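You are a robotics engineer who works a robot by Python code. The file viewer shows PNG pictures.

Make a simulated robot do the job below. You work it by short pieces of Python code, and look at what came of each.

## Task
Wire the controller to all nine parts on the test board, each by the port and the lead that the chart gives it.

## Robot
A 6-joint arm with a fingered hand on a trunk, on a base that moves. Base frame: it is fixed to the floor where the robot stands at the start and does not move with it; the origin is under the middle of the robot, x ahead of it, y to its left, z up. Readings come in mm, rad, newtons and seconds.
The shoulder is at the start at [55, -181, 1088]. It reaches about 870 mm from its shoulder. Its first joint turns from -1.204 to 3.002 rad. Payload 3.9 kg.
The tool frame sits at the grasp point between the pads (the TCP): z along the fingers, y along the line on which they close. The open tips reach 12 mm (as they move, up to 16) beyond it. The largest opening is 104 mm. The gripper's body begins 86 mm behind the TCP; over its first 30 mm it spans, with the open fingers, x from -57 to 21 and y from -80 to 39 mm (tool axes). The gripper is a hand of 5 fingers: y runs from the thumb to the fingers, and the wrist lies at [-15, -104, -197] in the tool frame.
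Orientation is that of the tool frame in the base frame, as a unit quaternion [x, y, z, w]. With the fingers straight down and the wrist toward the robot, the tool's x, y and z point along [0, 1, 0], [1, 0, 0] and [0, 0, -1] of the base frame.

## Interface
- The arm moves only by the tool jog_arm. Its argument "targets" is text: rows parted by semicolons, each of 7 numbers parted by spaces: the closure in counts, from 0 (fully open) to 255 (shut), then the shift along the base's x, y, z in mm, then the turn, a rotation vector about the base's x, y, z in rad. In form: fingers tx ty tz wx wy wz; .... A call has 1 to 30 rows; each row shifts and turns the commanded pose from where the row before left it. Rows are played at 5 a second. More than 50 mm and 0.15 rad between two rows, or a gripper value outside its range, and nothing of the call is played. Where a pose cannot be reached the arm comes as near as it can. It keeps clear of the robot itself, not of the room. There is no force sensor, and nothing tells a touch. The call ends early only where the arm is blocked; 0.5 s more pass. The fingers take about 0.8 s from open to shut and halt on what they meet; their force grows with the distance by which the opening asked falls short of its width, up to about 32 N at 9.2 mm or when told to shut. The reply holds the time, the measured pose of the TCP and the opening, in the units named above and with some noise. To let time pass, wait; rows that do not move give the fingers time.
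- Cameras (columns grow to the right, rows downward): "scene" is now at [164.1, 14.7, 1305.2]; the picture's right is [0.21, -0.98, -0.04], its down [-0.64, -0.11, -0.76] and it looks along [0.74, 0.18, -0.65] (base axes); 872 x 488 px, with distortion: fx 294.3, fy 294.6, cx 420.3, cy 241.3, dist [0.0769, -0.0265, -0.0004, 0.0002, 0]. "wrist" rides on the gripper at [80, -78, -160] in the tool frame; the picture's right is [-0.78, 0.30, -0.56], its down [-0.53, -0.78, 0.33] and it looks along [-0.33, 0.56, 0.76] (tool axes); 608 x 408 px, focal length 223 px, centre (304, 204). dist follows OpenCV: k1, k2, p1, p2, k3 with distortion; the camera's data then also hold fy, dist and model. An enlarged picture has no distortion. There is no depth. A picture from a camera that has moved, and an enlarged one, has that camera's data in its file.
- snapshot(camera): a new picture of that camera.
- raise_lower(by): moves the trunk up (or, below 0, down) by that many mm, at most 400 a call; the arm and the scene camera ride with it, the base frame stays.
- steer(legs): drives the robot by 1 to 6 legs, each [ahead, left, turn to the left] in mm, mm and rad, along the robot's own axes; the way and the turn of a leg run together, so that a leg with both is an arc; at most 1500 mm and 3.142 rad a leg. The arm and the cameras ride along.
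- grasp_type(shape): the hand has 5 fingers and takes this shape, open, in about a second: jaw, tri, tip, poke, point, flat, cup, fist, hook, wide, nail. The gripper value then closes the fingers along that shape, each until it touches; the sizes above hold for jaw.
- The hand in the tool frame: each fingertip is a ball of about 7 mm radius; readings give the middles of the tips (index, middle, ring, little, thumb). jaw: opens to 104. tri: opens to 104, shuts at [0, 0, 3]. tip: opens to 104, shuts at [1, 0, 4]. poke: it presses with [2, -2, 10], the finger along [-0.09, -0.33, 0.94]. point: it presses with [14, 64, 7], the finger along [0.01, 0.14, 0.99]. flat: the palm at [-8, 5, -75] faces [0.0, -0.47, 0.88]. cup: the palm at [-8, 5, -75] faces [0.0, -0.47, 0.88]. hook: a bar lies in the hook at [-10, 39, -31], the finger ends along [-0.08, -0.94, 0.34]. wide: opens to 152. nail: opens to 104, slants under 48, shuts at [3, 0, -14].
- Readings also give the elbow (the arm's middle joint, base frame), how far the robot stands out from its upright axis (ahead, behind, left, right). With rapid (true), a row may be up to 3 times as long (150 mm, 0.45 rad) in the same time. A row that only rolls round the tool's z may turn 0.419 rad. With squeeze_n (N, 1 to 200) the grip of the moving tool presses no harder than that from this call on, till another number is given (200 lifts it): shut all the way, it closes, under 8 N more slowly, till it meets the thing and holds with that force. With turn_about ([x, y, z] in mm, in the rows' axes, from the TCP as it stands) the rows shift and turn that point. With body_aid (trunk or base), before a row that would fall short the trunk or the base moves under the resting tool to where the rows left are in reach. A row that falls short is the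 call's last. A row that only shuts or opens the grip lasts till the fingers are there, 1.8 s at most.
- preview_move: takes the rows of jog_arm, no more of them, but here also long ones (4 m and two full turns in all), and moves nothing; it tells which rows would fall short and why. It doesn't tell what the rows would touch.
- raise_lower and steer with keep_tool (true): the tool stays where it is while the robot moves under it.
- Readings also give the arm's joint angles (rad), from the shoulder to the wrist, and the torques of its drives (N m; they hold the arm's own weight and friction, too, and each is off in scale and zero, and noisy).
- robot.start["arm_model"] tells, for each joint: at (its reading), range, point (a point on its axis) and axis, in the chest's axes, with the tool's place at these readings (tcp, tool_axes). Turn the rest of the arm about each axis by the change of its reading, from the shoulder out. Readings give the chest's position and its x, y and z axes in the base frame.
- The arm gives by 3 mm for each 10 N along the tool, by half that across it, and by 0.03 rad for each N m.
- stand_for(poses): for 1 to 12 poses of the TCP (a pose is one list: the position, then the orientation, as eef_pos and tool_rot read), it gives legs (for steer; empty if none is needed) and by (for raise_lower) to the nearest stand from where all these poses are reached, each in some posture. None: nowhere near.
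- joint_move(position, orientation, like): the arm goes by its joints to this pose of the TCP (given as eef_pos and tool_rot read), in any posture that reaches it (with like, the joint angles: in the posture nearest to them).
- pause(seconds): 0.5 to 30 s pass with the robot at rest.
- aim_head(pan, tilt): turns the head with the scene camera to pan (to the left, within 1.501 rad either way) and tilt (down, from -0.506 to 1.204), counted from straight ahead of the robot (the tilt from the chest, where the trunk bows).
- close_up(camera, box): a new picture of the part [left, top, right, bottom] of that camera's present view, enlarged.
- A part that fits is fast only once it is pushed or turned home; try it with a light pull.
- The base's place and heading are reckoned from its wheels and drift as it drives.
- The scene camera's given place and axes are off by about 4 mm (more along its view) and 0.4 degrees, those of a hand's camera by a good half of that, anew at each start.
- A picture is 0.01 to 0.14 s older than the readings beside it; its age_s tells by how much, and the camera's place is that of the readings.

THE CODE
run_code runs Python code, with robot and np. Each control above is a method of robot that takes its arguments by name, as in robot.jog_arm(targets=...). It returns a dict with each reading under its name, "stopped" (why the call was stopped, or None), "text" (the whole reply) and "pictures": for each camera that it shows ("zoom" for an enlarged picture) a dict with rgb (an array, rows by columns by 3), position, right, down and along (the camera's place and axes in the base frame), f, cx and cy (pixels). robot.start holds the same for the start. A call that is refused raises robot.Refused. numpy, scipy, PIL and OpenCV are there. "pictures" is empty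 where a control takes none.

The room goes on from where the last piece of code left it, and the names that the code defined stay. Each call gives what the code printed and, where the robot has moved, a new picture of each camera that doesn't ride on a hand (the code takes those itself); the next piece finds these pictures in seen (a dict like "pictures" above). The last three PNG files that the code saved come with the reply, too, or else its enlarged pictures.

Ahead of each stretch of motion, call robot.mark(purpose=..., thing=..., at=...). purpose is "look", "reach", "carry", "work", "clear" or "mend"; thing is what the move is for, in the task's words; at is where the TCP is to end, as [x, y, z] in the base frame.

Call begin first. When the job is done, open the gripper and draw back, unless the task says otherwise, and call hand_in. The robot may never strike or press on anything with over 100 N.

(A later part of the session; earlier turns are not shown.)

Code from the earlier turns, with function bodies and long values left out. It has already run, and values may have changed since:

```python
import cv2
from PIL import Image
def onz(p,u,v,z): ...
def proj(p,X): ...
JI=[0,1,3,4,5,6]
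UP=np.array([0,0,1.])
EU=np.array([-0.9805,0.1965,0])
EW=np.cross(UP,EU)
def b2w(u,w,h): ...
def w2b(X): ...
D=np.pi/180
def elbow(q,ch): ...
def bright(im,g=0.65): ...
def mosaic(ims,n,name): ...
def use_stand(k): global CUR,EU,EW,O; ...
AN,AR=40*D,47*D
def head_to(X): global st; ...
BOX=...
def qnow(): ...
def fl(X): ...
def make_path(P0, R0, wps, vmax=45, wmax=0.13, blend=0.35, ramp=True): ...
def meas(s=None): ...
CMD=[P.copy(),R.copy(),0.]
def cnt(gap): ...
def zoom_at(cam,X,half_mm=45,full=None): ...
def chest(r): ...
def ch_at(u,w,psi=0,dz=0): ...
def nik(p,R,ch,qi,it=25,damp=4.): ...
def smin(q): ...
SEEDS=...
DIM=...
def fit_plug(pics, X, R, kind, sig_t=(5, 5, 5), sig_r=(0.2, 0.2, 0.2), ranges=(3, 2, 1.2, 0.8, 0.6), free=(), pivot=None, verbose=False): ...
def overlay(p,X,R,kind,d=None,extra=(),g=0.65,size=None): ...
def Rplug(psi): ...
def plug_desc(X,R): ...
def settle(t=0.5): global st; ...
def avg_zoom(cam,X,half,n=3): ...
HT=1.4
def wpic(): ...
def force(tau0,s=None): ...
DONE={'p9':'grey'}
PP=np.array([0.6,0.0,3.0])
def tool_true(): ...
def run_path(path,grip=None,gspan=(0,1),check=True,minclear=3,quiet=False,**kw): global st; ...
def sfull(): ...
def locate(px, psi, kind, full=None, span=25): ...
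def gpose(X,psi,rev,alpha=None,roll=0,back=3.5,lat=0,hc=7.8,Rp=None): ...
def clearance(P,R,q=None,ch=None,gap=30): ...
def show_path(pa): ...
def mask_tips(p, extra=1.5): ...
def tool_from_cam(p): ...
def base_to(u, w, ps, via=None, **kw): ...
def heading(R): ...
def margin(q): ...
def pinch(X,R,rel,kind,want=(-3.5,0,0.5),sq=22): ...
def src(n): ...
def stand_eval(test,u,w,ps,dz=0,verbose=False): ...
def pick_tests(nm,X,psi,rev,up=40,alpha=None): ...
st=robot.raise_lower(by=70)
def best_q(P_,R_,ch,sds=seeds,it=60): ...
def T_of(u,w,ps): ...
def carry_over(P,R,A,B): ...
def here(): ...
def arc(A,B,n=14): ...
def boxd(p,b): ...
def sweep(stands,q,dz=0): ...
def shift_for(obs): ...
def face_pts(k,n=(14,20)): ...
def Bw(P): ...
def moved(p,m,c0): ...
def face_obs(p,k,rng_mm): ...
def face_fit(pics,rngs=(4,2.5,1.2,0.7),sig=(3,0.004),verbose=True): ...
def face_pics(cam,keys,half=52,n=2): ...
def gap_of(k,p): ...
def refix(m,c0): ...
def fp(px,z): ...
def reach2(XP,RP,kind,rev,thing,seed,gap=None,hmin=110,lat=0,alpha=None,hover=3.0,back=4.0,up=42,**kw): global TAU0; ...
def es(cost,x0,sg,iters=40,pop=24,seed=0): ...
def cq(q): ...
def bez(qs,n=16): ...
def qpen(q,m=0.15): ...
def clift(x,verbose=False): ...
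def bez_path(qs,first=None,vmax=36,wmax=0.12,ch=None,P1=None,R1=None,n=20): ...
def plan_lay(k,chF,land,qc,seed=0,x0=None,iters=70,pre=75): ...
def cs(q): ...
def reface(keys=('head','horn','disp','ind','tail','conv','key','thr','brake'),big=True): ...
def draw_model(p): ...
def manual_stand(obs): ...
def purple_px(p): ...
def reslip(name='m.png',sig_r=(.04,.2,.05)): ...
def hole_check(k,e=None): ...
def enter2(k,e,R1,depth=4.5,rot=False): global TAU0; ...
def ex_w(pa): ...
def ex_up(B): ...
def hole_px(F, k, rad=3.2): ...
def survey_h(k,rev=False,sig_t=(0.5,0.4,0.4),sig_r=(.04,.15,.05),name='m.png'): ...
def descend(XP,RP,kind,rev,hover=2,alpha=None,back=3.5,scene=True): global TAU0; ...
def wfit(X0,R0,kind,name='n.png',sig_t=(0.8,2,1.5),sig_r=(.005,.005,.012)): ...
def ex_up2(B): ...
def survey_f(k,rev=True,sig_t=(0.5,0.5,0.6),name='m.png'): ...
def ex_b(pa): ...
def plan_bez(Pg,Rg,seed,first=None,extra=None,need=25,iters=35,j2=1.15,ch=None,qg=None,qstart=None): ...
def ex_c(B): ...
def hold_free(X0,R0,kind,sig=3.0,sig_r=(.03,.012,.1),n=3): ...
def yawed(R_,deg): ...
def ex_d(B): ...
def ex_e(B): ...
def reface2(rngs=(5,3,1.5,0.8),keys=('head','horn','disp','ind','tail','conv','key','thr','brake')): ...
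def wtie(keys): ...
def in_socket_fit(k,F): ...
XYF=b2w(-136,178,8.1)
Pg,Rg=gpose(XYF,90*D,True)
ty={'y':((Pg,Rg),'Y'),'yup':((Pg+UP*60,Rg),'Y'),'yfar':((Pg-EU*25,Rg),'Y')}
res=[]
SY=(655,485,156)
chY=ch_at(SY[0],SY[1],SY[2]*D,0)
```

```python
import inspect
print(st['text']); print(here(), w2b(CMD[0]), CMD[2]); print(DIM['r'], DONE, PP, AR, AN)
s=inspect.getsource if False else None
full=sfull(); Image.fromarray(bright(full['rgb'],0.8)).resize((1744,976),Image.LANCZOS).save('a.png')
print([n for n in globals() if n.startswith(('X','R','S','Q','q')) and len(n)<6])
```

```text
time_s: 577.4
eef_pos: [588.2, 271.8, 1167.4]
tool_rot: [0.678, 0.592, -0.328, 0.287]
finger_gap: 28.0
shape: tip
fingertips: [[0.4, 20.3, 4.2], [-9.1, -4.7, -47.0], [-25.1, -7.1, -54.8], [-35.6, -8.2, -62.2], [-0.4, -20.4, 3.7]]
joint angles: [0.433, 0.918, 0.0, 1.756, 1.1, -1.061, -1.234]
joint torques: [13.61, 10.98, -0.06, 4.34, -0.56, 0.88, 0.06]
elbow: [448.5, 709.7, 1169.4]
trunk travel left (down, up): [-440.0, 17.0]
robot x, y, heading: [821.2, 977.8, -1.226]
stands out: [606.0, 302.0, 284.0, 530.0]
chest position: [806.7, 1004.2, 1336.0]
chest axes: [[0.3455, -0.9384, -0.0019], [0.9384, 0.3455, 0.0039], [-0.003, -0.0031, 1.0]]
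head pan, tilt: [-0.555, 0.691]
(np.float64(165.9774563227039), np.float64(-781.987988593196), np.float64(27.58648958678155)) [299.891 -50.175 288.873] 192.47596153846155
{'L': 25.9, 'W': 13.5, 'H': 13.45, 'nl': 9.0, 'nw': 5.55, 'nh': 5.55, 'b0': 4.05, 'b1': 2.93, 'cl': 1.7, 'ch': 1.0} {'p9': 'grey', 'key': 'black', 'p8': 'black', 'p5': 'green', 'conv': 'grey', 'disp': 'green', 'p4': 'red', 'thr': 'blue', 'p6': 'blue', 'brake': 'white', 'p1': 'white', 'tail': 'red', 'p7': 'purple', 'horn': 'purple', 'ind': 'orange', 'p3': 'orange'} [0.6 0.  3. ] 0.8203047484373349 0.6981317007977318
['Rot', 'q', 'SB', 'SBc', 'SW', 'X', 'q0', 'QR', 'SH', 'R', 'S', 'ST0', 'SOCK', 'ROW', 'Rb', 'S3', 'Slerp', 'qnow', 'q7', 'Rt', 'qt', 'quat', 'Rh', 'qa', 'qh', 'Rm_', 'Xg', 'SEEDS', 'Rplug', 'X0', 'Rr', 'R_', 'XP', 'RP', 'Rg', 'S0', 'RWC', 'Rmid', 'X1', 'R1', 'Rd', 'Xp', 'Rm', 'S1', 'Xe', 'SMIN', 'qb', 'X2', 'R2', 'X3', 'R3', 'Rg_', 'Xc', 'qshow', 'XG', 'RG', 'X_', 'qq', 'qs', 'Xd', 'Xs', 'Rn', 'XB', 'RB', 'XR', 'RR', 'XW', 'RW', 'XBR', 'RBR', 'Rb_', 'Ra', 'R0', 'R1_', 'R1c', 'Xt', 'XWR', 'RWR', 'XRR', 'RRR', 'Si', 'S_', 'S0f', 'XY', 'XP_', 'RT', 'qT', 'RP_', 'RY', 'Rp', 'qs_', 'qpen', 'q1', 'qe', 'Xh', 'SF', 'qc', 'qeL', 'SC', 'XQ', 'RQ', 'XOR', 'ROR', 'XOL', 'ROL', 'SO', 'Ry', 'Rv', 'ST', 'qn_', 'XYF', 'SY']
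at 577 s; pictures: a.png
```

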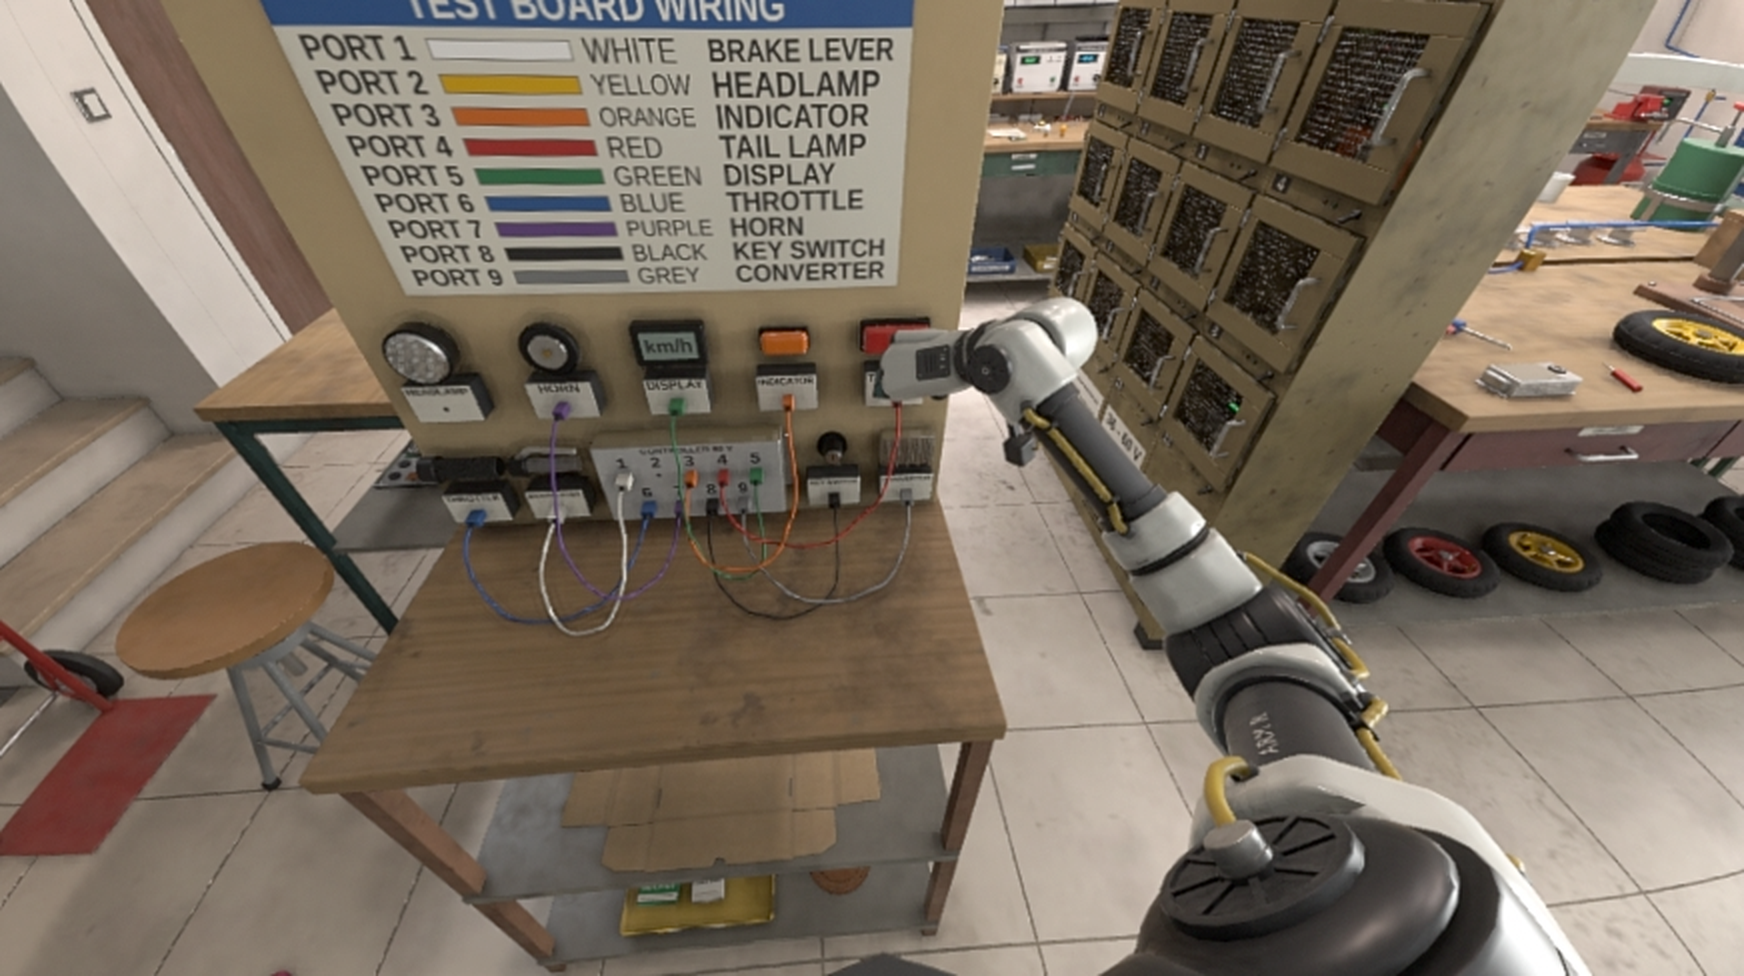

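```python
print(SY, w2b(XYF))
Pg_,Rg=gpose(XYF,90*D,True)
chY=ch_at(SY[0],SY[1],SY[2]*D,0)
for (u,w,h) in [(120,200,250),(120,240,250),(100,240,280),(60,240,280)]:
    Pt_=b2w(u,w,h); q_,e_=nik(Pt_,Rg,chY,np.array([0.27,0.29,2.22,-0.06,-1.56,-0.67]),80)
    print((u,w,h),q_.round(2),round(e_,2),round(margin(q_),2),round(smin(q_)),[(round(c[0]),)+c[1:] for c in clearance(Pt_,Rg,q_,chY)[:2]])
    Pc,Rc_=carry_over(Pt_,Rg,SY,here()); print('  here',w2b(Pc).round(),[(round(c[0]),)+c[1:] for c in clearance(Pc,Rc_,q_,chest(st))[:2]])
    sweep([here(),(700,-760,28),(790,-200,55),(765,260,100),SY],q_)
tY=pick_tests('Y',XYF,90*D,True); tY={k:(v[0],'Y') for k,v in tY.items()}
for dz in (0,-50,-100,-150): stand_eval(tY,*SY,dz,True)
q_,e_=nik(Pg_,Rg,ch_at(SY[0],SY[1],SY[2]*D,-100),np.array(SEEDS['Y']),80); print(q_.round(2),e_,[(round(c[0]),)+c[1:] for c in clearance(Pg_,Rg,q_,ch_at(SY[0],SY[1],SY[2]*D,-100))[:6]])
```

```text
(655, 485, 156) [-136.   178.     8.1]
(120, 200, 250) [ 0.27  0.29  2.22 -0.06 -1.56 -0.67] 0.0 0.29 59 [(95, 'mcp1', 'board'), (97, 'mcp4', 'board')]
  here [ 275. -186.  250.] [(142, 'itip', 'pl_tail'), (146, 'ring', 'pl_tail')]
[ 700 -760   28] base 133 table arm 137 ('itip', 'pl_tail') hand [ 560. -174.  250.] [ 805. -163.  250.]
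[ 790 -200   55] base 111 table arm 240 ('w5', 'board') hand [733. 141. 250.] [612. 380. 250.]
[765 260 100] base 89 table arm 239 ('ttip', 'scoot') hand [422. 506. 250.] [230. 544. 250.]
[655 485 156] base 89 table arm 95 ('mcp1', 'board') hand [128. 372. 250.] [120. 200. 250.]
(120, 240, 250) [ 0.11  0.52  2.35  0.06 -1.54 -0.48] 0.0 0.17 39 [(135, 'mcp1', 'board'), (137, 'pip', 'board')]
  here [ 306. -211.  250.] [(163, 'itip', 'pl_tail'), (166, 'ring', 'pl_tail')]
[ 700 -760   28] base 133 table arm 163 ('itip', 'pl_tail') hand [ 592. -199.  250.] [ 836. -188.  250.]
[ 790 -200   55] base 111 table arm 238 ('elbow', 'cab') hand [770. 125. 250.] [652. 372. 250.]
[765 260 100] base 89 table arm 211 ('elbow', 'cab') hand [461. 515. 250.] [263. 567. 250.]
[655 485 156] base 89 table arm 135 ('mcp1', 'board') hand [145. 408. 250.] [120. 240. 250.]
(100, 240, 280) [ 0.17  0.69  2.34  0.2  -1.56 -0.38] 0.01 0.18 31 [(135, 'mcp1', 'board'), (137, 'mcp4', 'board')]
  here [ 319. -195.  280.] [(149, 'itip', 'pl_tail'), (159, 'mid', 'pl_tail')]
[ 700 -760   28] base 133 table arm 149 ('itip', 'pl_tail') hand [ 604. -183.  280.] [ 849. -172.  280.]
[ 790 -200   55] base 111 table arm 197 ('elbow', 'cab') hand [778. 143. 280.] [655. 392. 280.]
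[765 260 100] base 89 table arm 184 ('elbow', 'cab') hand [456. 535. 280.] [252. 583. 280.]
[655 485 156] base 89 table arm 135 ('mcp1', 'board') hand [127. 417. 280.] [100. 240. 280.]
(60, 240, 280) [ 0.11  0.92  2.24  0.33 -1.38 -0.24] 0.0 0.27 26 [(134, 'elbow', 'scoot'), (135, 'mcp1', 'board')]
  here [ 344. -164.  280.] [(120, 'itip', 'pl_tail'), (130, 'mid', 'pl_tail')]
[ 700 -760   28] base 133 table arm 120 ('itip', 'pl_tail') hand [ 629. -152.  280.] [ 873. -140.  280.]
[ 790 -200   55] base 111 table arm 140 ('elbow', 'cab') hand [794. 180. 280.] [663. 431. 280.]
[765 260 100] base 89 table arm 130 ('elbow', 'cab') hand [447. 574. 280.] [229. 616. 280.]
[655 485 156] base 89 table arm 112 ('elbow', 'scoot') hand [ 91. 434. 280.] [ 60. 240. 280.]
{'Y': 0.1, 'Yup': 0.23}
{'Y': 0.26, 'Yup': 0.37}
{'Y': 0.26, 'Yup': 0.3}
{'Y': 0.06, 'Yup': 0.12}
[ 0.51  0.59  1.14  0.37 -0.72 -0.89] 6.648574654472953e-05 [(1, 'itip', 'table'), (1, 'ttip', 'table'), (19, 'pip', 'table'), (23, 'mid', 'table'), (36, 'thb', 'table'), (39, 'mcp1', 'table')]
at 577 s; pictures: none, as the robot has not moved
```

```python
Pt_=b2w(120,215,255); qT,e_=nik(Pt_,Rg,chY,np.array([0.27,0.29,2.22,-0.06,-1.56,-0.67]),80)
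Pc,Rc_=carry_over(Pt_,Rg,SY,here()); print(w2b(Pc).round(),qT.round(2))
wps=plan_bez(Pc,Rc_,'Y',qg=qT,extra=lambda B:0.1*np.maximum(0,250-B[:,2]).sum())
pa=make_path(CMD[0],CMD[1],wps,vmax=40,wmax=0.13); show_path(pa)
```

```text
[ 287. -195.  255.] [ 0.23  0.37  2.27 -0.01 -1.58 -0.62]
bez cost 5.1 penalty 0.0 [ 0.43  0.92  1.76  1.1  -1.06 -1.23] [ 0.24  0.38  2.27 -0.01 -1.58 -0.61]
ok True n 8 dq 0.2 margin 0.24 (36.02648697752517, 'itip', 'pl_tail') smin 49 j2max 0.92
[[ 299.  298.  292.  287.]
 [ -53.  -76. -140. -188.]
 [ 288.  284.  269.  256.]
 [ 369.  329.  284.  248.]
 [-231. -263. -329. -373.]
 [ 326.  333.  318.  306.]]
at 577 s; pictures: none, as the robot has not moved
```

```python
robot.mark(purpose='reach',thing='yellow lead behind the test board',at=fl(Pg_))
run_path(pa,grip=cnt(DIM['r']['W']+16),gspan=(0,0.6))
base_to(765,260,100*D,via=[(700,-760,28*D),(790,-200,55*D)])
print(st['text'][-400:])
head_to(b2w(100,170,10))
full=sfull(); Image.fromarray(bright(full['rgb'],0.8)).resize((1744,976),Image.LANCZOS).save('a.png')
```

```text
sim True 8 margin 0.24 dq 0.2 smin 49 clear 36 ('itip', 'pl_tail') q [ 0.24  0.38  2.27 -0.01 -1.58 -0.61]
t 580.2 q [ 0.23  0.4   2.26  0.01 -1.57 -0.59]
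steer [[-229.55 -482.67    0.01]
 [ 363.13 -442.56    0.47]
 [ 127.21 -455.3     0.79]] None False [757.823 278.342   1.763]
settled [231.3 566.1 253.8] err [ 1.7  4.7 -1.2] [ 5.  4. -3.] gap 31.0 [-0.8, 22.9, 4.5] [-0.7, -22.6, 3.5]
, 0.005, -1.569, -0.597]
joint torques: [11.58, 4.52, -0.19, 5.5, -0.92, 0.73, 0.01]
elbow: [214.4, -296.4, 1044.9]
trunk travel left (down, up): [-440.0, 17.0]
robot x, y, heading: [90.5, 7.9, 0.056]
stands out: [499.0, 307.0, 294.0, 408.0]
chest position: [61.2, 2.5, 1337.2]
chest axes: [[0.9984, 0.0557, -0.0017], [-0.0557, 0.9984, 0.0029], [0.0018, -0.0028, 1.0]]
head pan, tilt: [-0.555, 0.691]
at 592 s; pictures: scene, a.png
```

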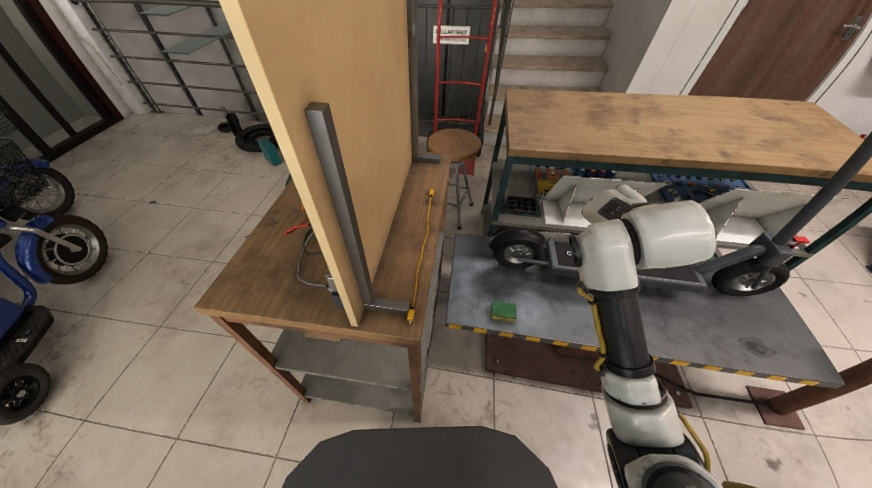

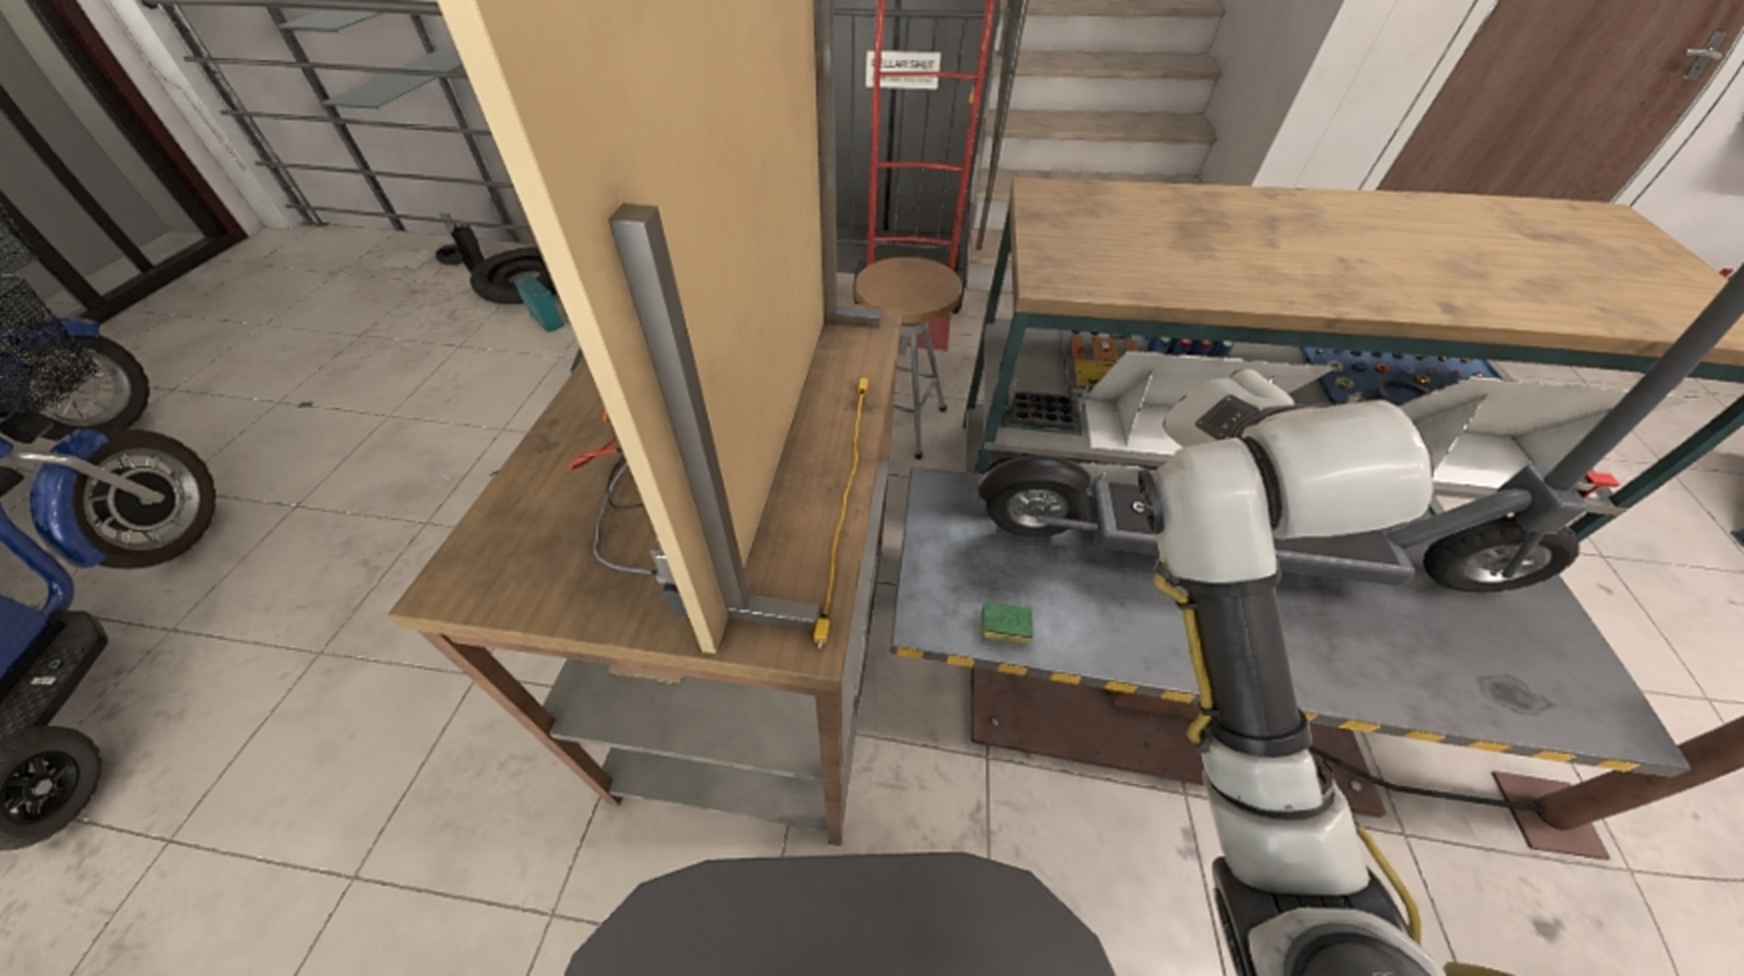

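```python
pts={'fr':(392,-356,1.4),'br':(392,215,1.4),'bl':(-392,215,1.4),'bdR':(388,45,1.4),'bdR2':(388,64,1.4),'foot':(339,174,1.4),'yf':(-136,178,8),'yn':(342,183,8),'bdL':(-388,64,1.4)}
ims=[]
for k,v in pts.items():
    print(k,(2*proj(full,b2w(*v))).round(1))
for v in [(392,215,1.4),(392,-356,1.4),(-392,215,1.4),(388,55,1.4),(-136,178,8),(342,183,8)]:
    z=zoom_at('scene',b2w(*v),70,full); im=np.ascontiguousarray(bright(z['rgb'],0.8))
    for k,vv in pts.items():
        uv=proj(z,b2w(*vv)); 
        if 0<uv[0]<im.shape[1] and 0<uv[1]<im.shape[0]: cv2.circle(im,(int(uv[0]),int(uv[1])),5,(0,255,255),1,cv2.LINE_AA)
    ims.append(im)
ZS=None
mosaic(ims,2,'m.png')
```

```text
fr [392.  602.7]
br [840.9 669.6]
bl [905.1 307.7]
bdR [703.2 644.6]
bdR2 [718.4 647. ]
foot [815.6 623.8]
yf [870.2 382.1]
yn [822.1 624.4]
bdL [832.  302.5]
at 592 s; pictures: m.png
```

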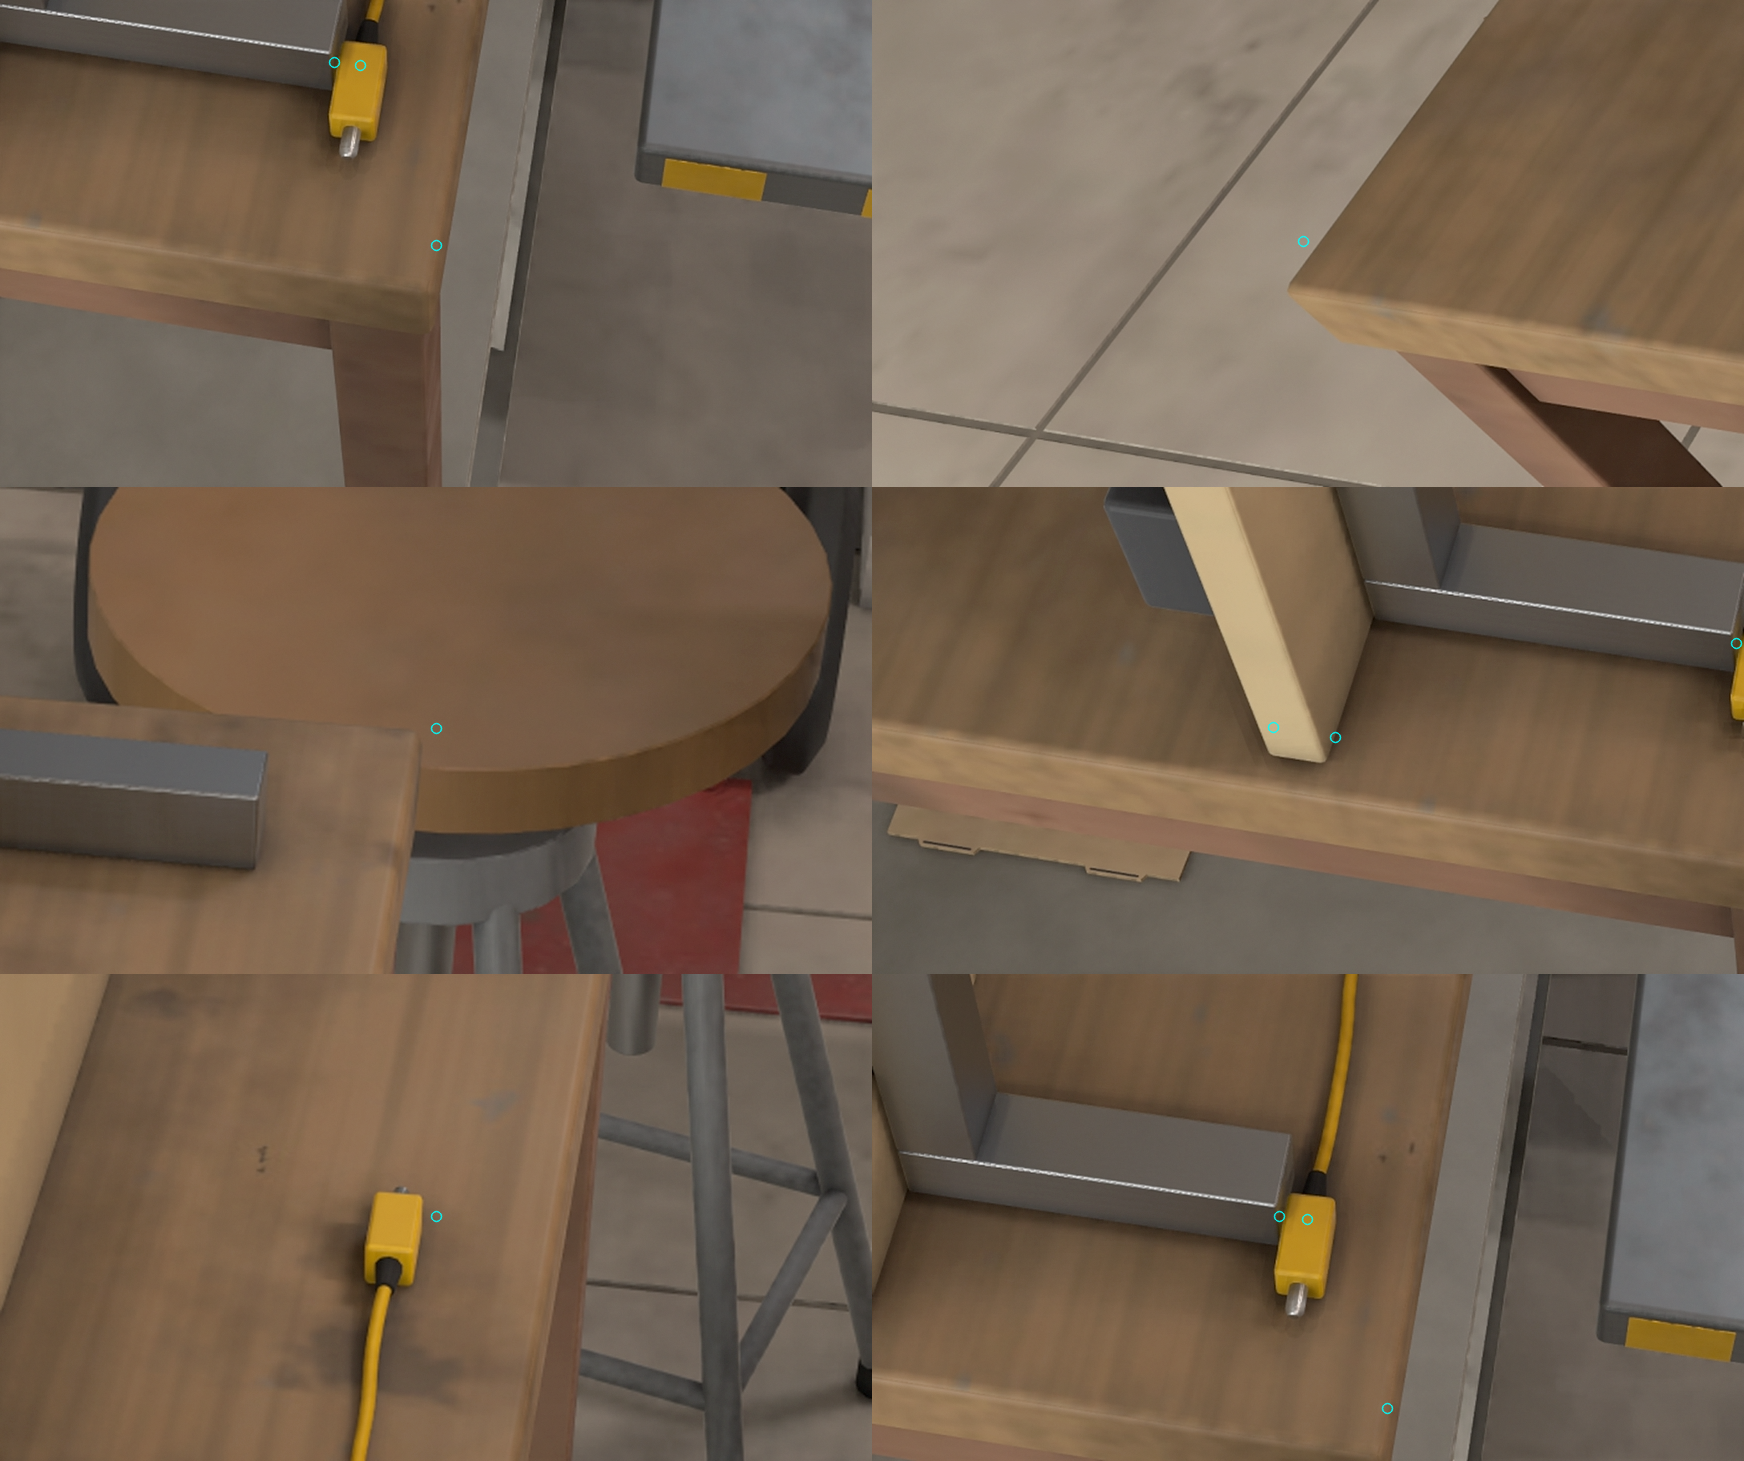

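```python
Z=[zoom_at('scene',b2w(*v),70,full) for v in [(392,215,1.4),(392,-356,1.4),(-392,215,1.4),(388,55,1.4)]]
print(Z[0]['rgb'].shape)
for z,px in [(Z[0],(331,89)),(Z[3],(453,276)),(Z[3],(398,268)),(Z[2],(420,246)),(Z[0],(440,292)),(Z[1],(1289-872,290)),(Z[2],(255,868-487))]:
    print(w2b(onz(z,px[0],px[1],879+HT)).round(1))
STAND_FRONT=CUR
manual_stand([(Z[0],(331,89),(339,174,1.4)),(Z[3],(453,276),(388,64,1.4)),(Z[3],(398,268),(388,45,1.4)),(Z[2],(255,381),(-311,174,1.4))])
XP,RP,im=locate((431.5,192.5),90,'r',full); Image.fromarray(im).save('m.png')
Xn,Rn_,im=locate((410.5,315),-88,'r',full)
```

```text
(487, 872, 3)
[347.9 174.8   1.4]
[396.3  63.5   1.4]
[396.5  46.9   1.4]
[-389.   210.5    1.4]
[405.6 218.4   1.4]
[ 408.4 -349.2    1.4]
[-313.   171.6    1.4]
[ 0.4 -5.7  5.1 -2.1 -2.6 -3.9 -2.6 18.2] [751.3 276.2 100.8]
located at [-130.69  168.5     8.1 ] head 91.5 pitch 0.0 roll -0.0 0.8
located at [343.44 183.59   8.1 ] head -88.6 pitch -0.0 roll 0.0 0.86
at 592 s; pictures: m.png
```

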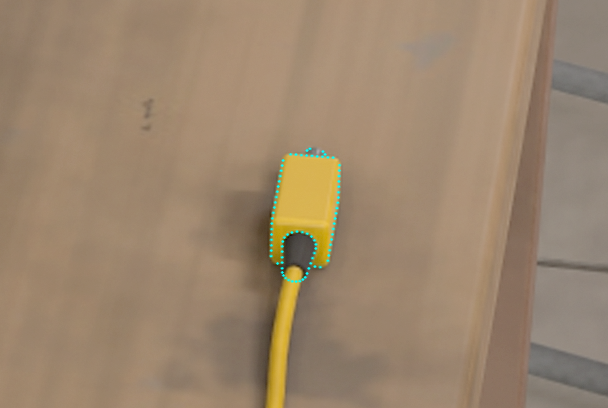

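```python
XYF=XP.copy(); RYF=RP.copy()
Pg_,Rg=gpose(XYF,heading(RYF),True,Rp=RYF)
tY={'Y':((Pg_,Rg),'Y'),'Yup':((Pg_+UP*40,Rg),'Y')}
for S_ in [(660,477,156),(650,470,156),(640,470,150),(650,470,145),(640,480,160),(650,470,135)]:
    print(S_,round(boxd(S_,BOX['table'])-284),round(boxd(S_,BOX['bench'])-284))
    for dz in (0,-60):
        c_=ch_at(S_[0],S_[1],S_[2]*D,dz); q_,e_=nik(Pg_,Rg,c_,np.array(SEEDS['Y']),80); print('  ',dz,q_.round(2),round(e_,2),round(margin(q_),2),round(smin(q_)),elbow(q_,c_).round())
sweep([here(),(650,470,156)],qnow())
```

```text
(660, 477, 156) 89 106
   0 [ 0.59  0.5   0.76  0.48 -0.43 -1.14] 0.0 0.73 41 [265. 436. 232.]
   -60 [ 0.52  0.55  1.02  0.41 -0.61 -0.98] 0.0 0.84 60 [259. 461. 168.]
(650, 470, 156) 77 96
   0 [ 0.51  0.51  0.87  0.43 -0.46 -1.04] 0.0 0.78 46 [261. 447. 219.]
   -60 [ 0.45  0.57  1.11  0.39 -0.63 -0.92] 0.0 0.81 63 [252. 469. 160.]
(640, 470, 150) 70 86
   0 [ 0.62  0.38  0.8   0.39 -0.47 -1.15] 0.03 0.72 47 [266. 437. 224.]
   -60 [ 0.57  0.42  1.04  0.33 -0.66 -1.04] 0.0 0.73 66 [262. 455. 159.]
(650, 470, 145) 77 96
   0 [ 0.84  0.29  0.5   0.49 -0.38 -1.4 ] 0.0 0.46 25 [267. 411. 267.]
   -60 [ 0.73  0.31  0.85  0.34 -0.61 -1.18] 0.06 0.72 61 [274. 435. 182.]
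(640, 480, 160) 77 86
   0 [ 0.39  0.57  0.97  0.37 -0.46 -0.87] 0.01 0.78 47 [249. 466. 211.]
   -60 [ 0.34  0.64  1.19  0.36 -0.63 -0.77] 0.0 0.83 63 [235. 489. 158.]
(650, 470, 135) 77 96
   0 [ 1.03  0.11  0.2   0.37 -0.25 -1.42] 39.14 0.17 3 [275. 407. 313.]
   -60 [ 1.03  0.12  0.38  0.38 -0.44 -1.43] 0.06 0.34 16 [272. 410. 253.]
[650 470 156] base 77 table arm 97 ('mcp1', 'board') hand [117. 383. 255.] [110. 202. 255.]
at 592 s; pictures: none, as the robot has not moved
```

```python
SY=(645,472,156)
robot.mark(purpose='reach',thing='far plug of the yellow lead',at=fl(Pg_))
base_to(SY[0],SY[1],SY[2]*D)
head_to(XYF+EU*60)
full=sfull(); px=proj(full,XYF); print(px,here())
XP,RP,im=locate(px,91.5,'r',full)
mosaic([im,bright(full['rgb'],0.8)],2,'m.png')
```

```text
steer [[ -39.92 -228.17    0.96]] None False [640.154 477.249   2.744]
settled [108.9 194.5 254.1] err [-2.  -1.6 -0.9] [-0.  7. -2.] gap 31.0 [-0.8, 22.9, 4.5] [-0.7, -22.6, 3.5]
[420.269 229.736] (np.float64(640.1535997835153), np.float64(477.2494006296157), np.float64(157.19567380291053))
located at [-131.24  172.16    8.1 ] head 91.2 pitch -0.0 roll -0.0 0.31
at 597 s; pictures: scene, m.png
```

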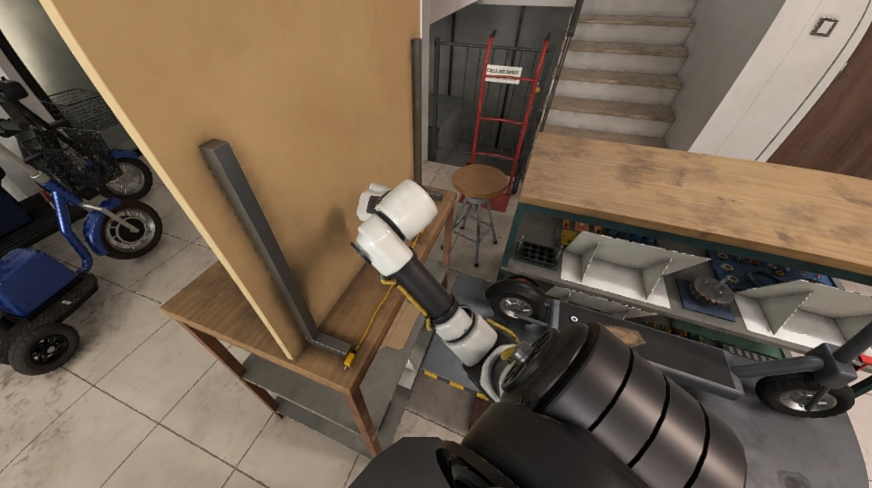

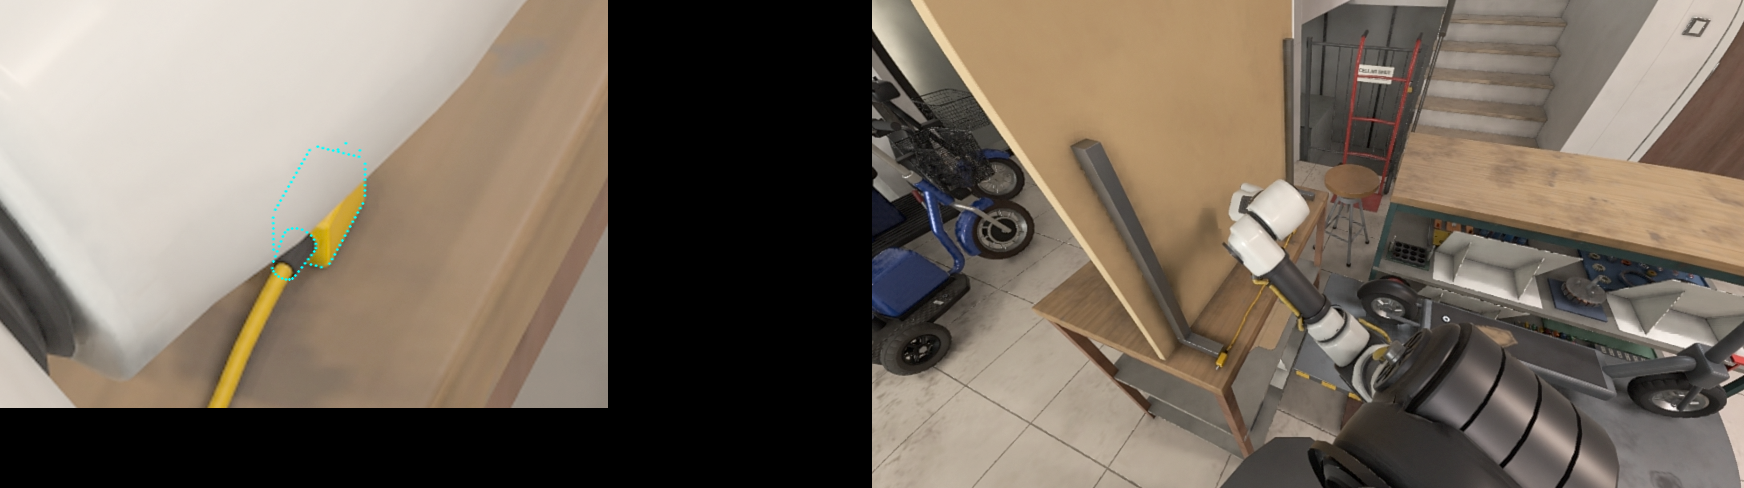

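```python
W=wpic(); F=zoom_at('wrist',XP,45,W)
best=None
for du in(-4,0,4):
  X,R,inf=fit_plug([F],XP+EU*du,RP,'r',sig_t=(8,8,0.01),sig_r=(.002,.002,.2),ranges=(6,4,3,2,1.2,.8,.6)); print(plug_desc(X,R),inf['inl'])
mosaic([overlay(F,X,R,'r',g=0.55),W['rgb']],2,'m.png')
for v in [(339,174,1.4),(388,64,1.4)]: print(proj(full,b2w(*v)))
Xn,Rn_,im=locate(proj(full,b2w(343.4,183.6,8)),-88,'r',full)
```

```text
at [-130.68  175.38    8.1 ] head 91.3 pitch -0.0 roll -0.0 [0.79]
at [-130.68  175.38    8.1 ] head 91.3 pitch -0.0 roll -0.0 [0.8]
at [-130.68  175.38    8.1 ] head 91.3 pitch -0.0 roll -0.0 [0.8]
[346.884 357.714]
[293.494 360.545]
located at [342.79 185.6    8.1 ] head -88.5 pitch -0.0 roll 0.0 0.87
at 597 s; pictures: m.png
```

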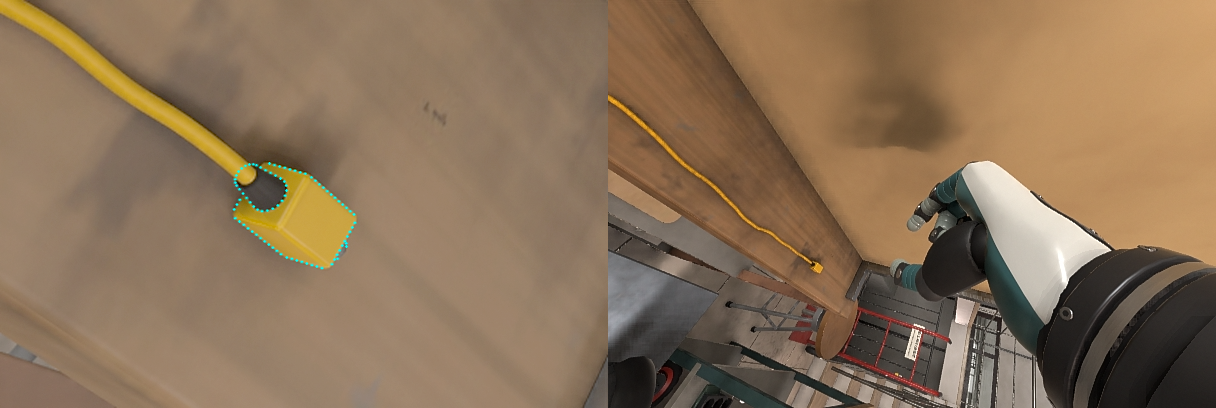

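```python
XP=b2w(-130.8,174.8,8.1); RP=Rplug(91.3*D)
Pg,Rg=gpose(XP,heading(RP),True,back=4.0,Rp=RP)
hover=4
pa=make_path(CMD[0],CMD[1],[(Pg+UP*55+EU*12,Rg),(Pg+UP*(hover+10),Rg)],vmax=40,blend=0.5)+[(Pg+UP*(hover+3),Rg),(Pg+UP*hover,Rg)]
show_path(pa)
```

```text
ok True n 13 dq 0.18 margin 0.25 (22.819343296557214, 'pip', 'table') smin 50 j2max 0.63
[[ 100.   50.   -6.  -62. -113. -125. -125.]
 [ 195.  190.  185.  180.  175.  175.  175.]
 [ 246.  203.  157.  110.   60.   26.   16.]
 [ 270.  219.  164.  108.   56.   45.   45.]
 [ 277.  272.  267.  262.  257.  257.  257.]
 [ 296.  254.  207.  160.  110.   76.   66.]]
at 597 s; pictures: none, as the robot has not moved
```

```python
robot.mark(purpose='reach',thing='far plug of the yellow lead',at=fl(Pg))
run_path(pa); settle(); TAU0=np.array(st['joint torques'])[JI]
X,R,rel,inl=wfit(XP,RP,'r',name='n.png',sig_t=(3,3,0.5),sig_r=(.005,.005,.06))
full=sfull(); S0=zoom_at('scene',XP,45,full)
mosaic([np.array(Image.open('n.png')),overlay(S0,X,R,'r',g=0.55),wpic()['rgb']],3,'m.png')
```

```text
sim True 13 margin 0.25 dq 0.18 smin 50 clear 23 ('pip', 'table') q [ 0.42  0.53  0.98  0.37 -0.48 -0.92]
t 601.2 q [ 0.44  0.53  0.96  0.38 -0.48 -0.94]
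settled [-127.3  173.2   15. ] err [-2.3 -1.8 -0.7] [-0.  7. -4.] gap 31.0 [-0.8, 22.9, 4.5] [-0.7, -22.6, 3.5]
at [-133.57  175.66    8.53] head 91.7 pitch 0.1 roll 0.0 [0.78] pinch [-2.8  1.9  4.7]
at 602 s; pictures: scene, n.png, m.png
```

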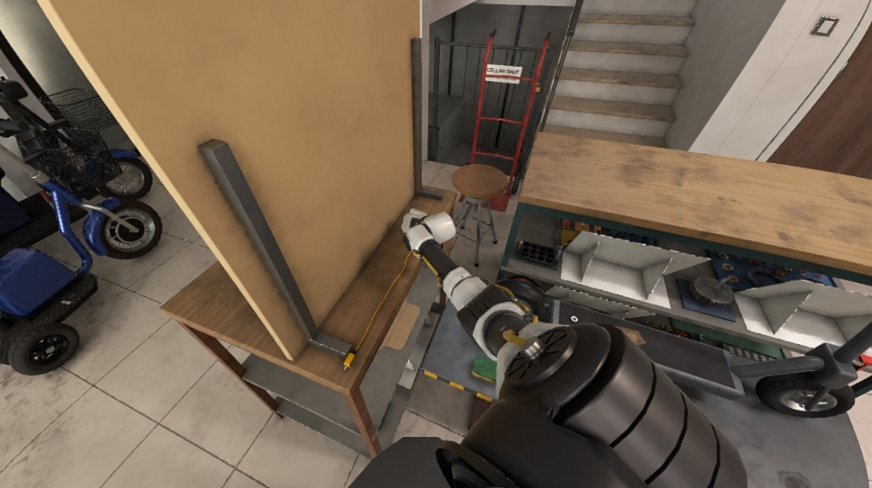

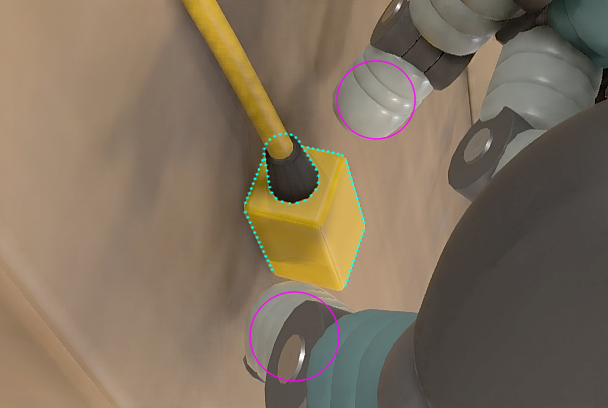

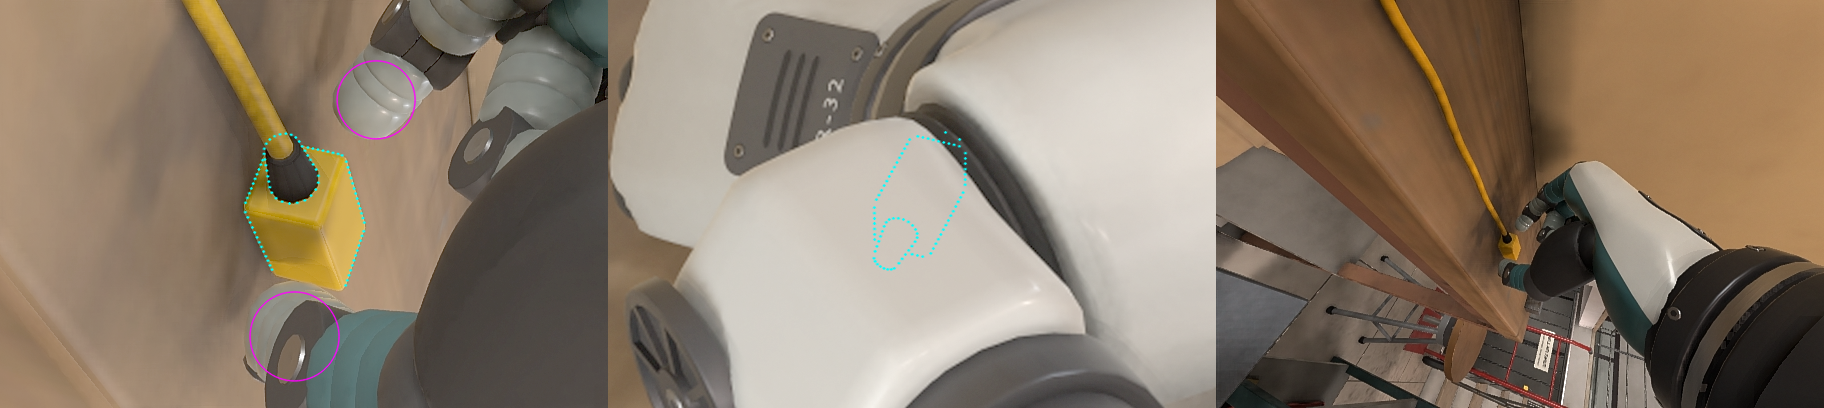

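```python
F=mask_tips(avg_zoom('wrist',X,26,4)); P_,R_=tool_from_cam(F); v=X-F['position']; print(np.linalg.norm(v)); v/=np.linalg.norm(v); print(np.array([v@EU,v@EW,v[2]]).round(2))
for dv in(-6,-3,0,3):
    X1,R1,inf=fit_plug([F],X+v*dv,R,'r',sig_t=(5,5,5),sig_r=(.01,.01,.06),ranges=(2.5,1.5,1,.7,.5,.4,.3))
    print(dv,plug_desc(X1,R1),inf['inl'],(R1.T@(P_+R_@PP-X1)).round(1))
print(w2b(P_),w2b(meas()[0]),w2b(tool_true()[0]))
Image.fromarray(overlay(F,X1,R1,'r',g=0.55)).resize((1216,816),Image.LANCZOS).save('m.png')
```

```text
204.40862028160595
[-0.87 -0.41 -0.29]
-6 at [-133.19  175.87    8.67] head 91.8 pitch 0.1 roll 0.0 [0.78] [-2.4  2.1  4.5]
-3 at [-133.37  175.78    8.61] head 91.7 pitch 0.1 roll 0.0 [0.78] [-2.6  2.   4.6]
0 at [-133.56  175.69    8.55] head 91.6 pitch 0.2 roll 0.0 [0.78] [-2.8  1.9  4.7]
3 at [-133.76  175.6     8.48] head 91.5 pitch 0.2 roll 0.1 [0.78] [-3.   1.8  4.7]
[-128.938  173.905   15.683] [-127.342  173.159   15.   ] [-128.938  173.905   15.683]
at 602 s; pictures: m.png
```

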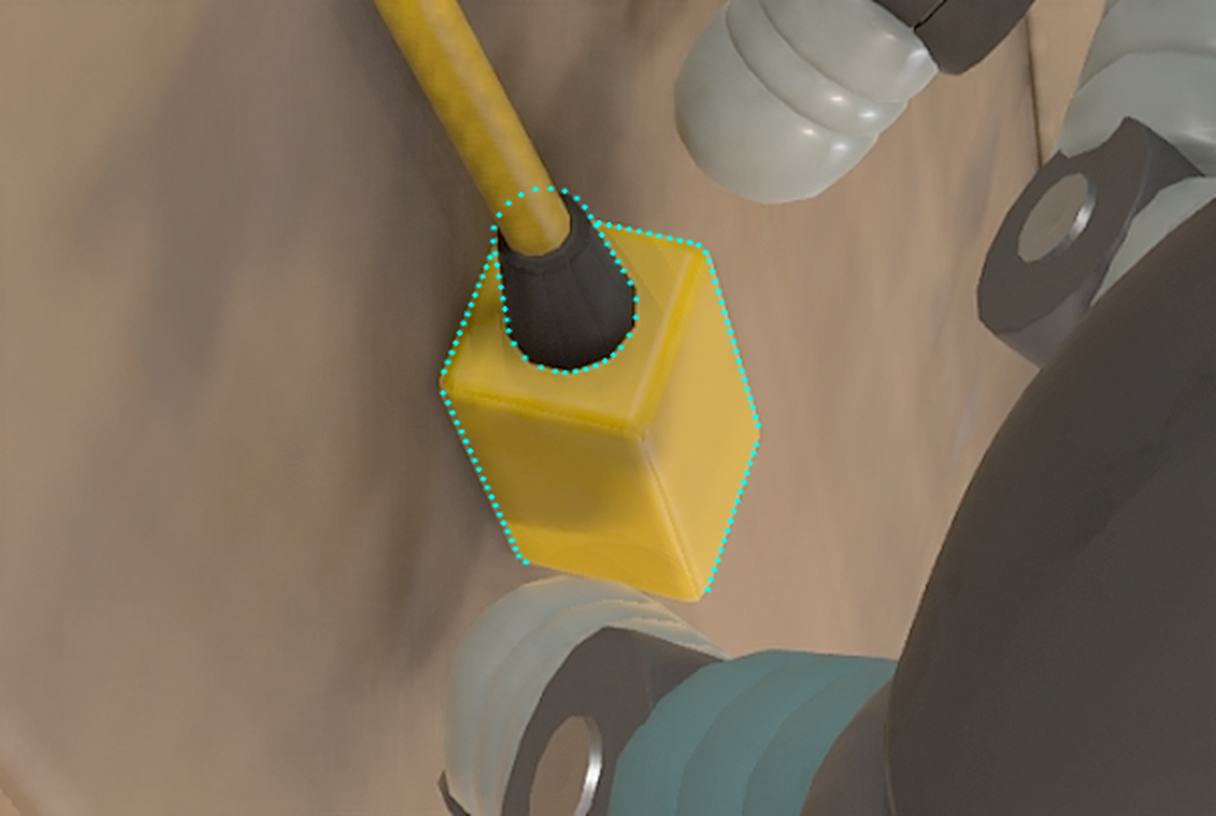

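```python
robot.mark(purpose='reach',thing='far plug of the yellow lead',at=fl(CMD[0]-UP*4))
pinch(X,R,rel,'r',want=(-3.4,0,0.5),sq=24); print(force(TAU0))
P_,R_=tool_true(); Xq=X+R[:,1]*(R[:,1]@(P_+R_@PP-X))
F,out=hold_free(Xq,R,'r')
Image.fromarray(overlay(F,*out[1],'r',g=0.55)).resize((1216,816),Image.LANCZOS).save('m.png')
```

```text
settled [-125.9  175.6   10.7] err [-1.5 -1.2 -0.8] [-0.  4. -4.] gap 18.2 [1.2, 11.5, 3.0] [-0.1, -12.3, 1.2]
[-1.  -0.1 -2.1]
-2.5 at [-131.89  175.47    7.42] head 90.3 pitch 0.2 roll 0.0 [0.74] tips mid [-4.3 -0.8  1.5]
0 at [-132.47  175.15    7.23] head 90.3 pitch 0.3 roll 0.2 [0.74] tips mid [-4.9 -1.1  1.7]
2.5 at [-133.09  174.8     7.02] head 90.4 pitch 0.3 roll 0.4 [0.74] tips mid [-5.5 -1.5  1.9]
at 604 s; pictures: scene, m.png
```

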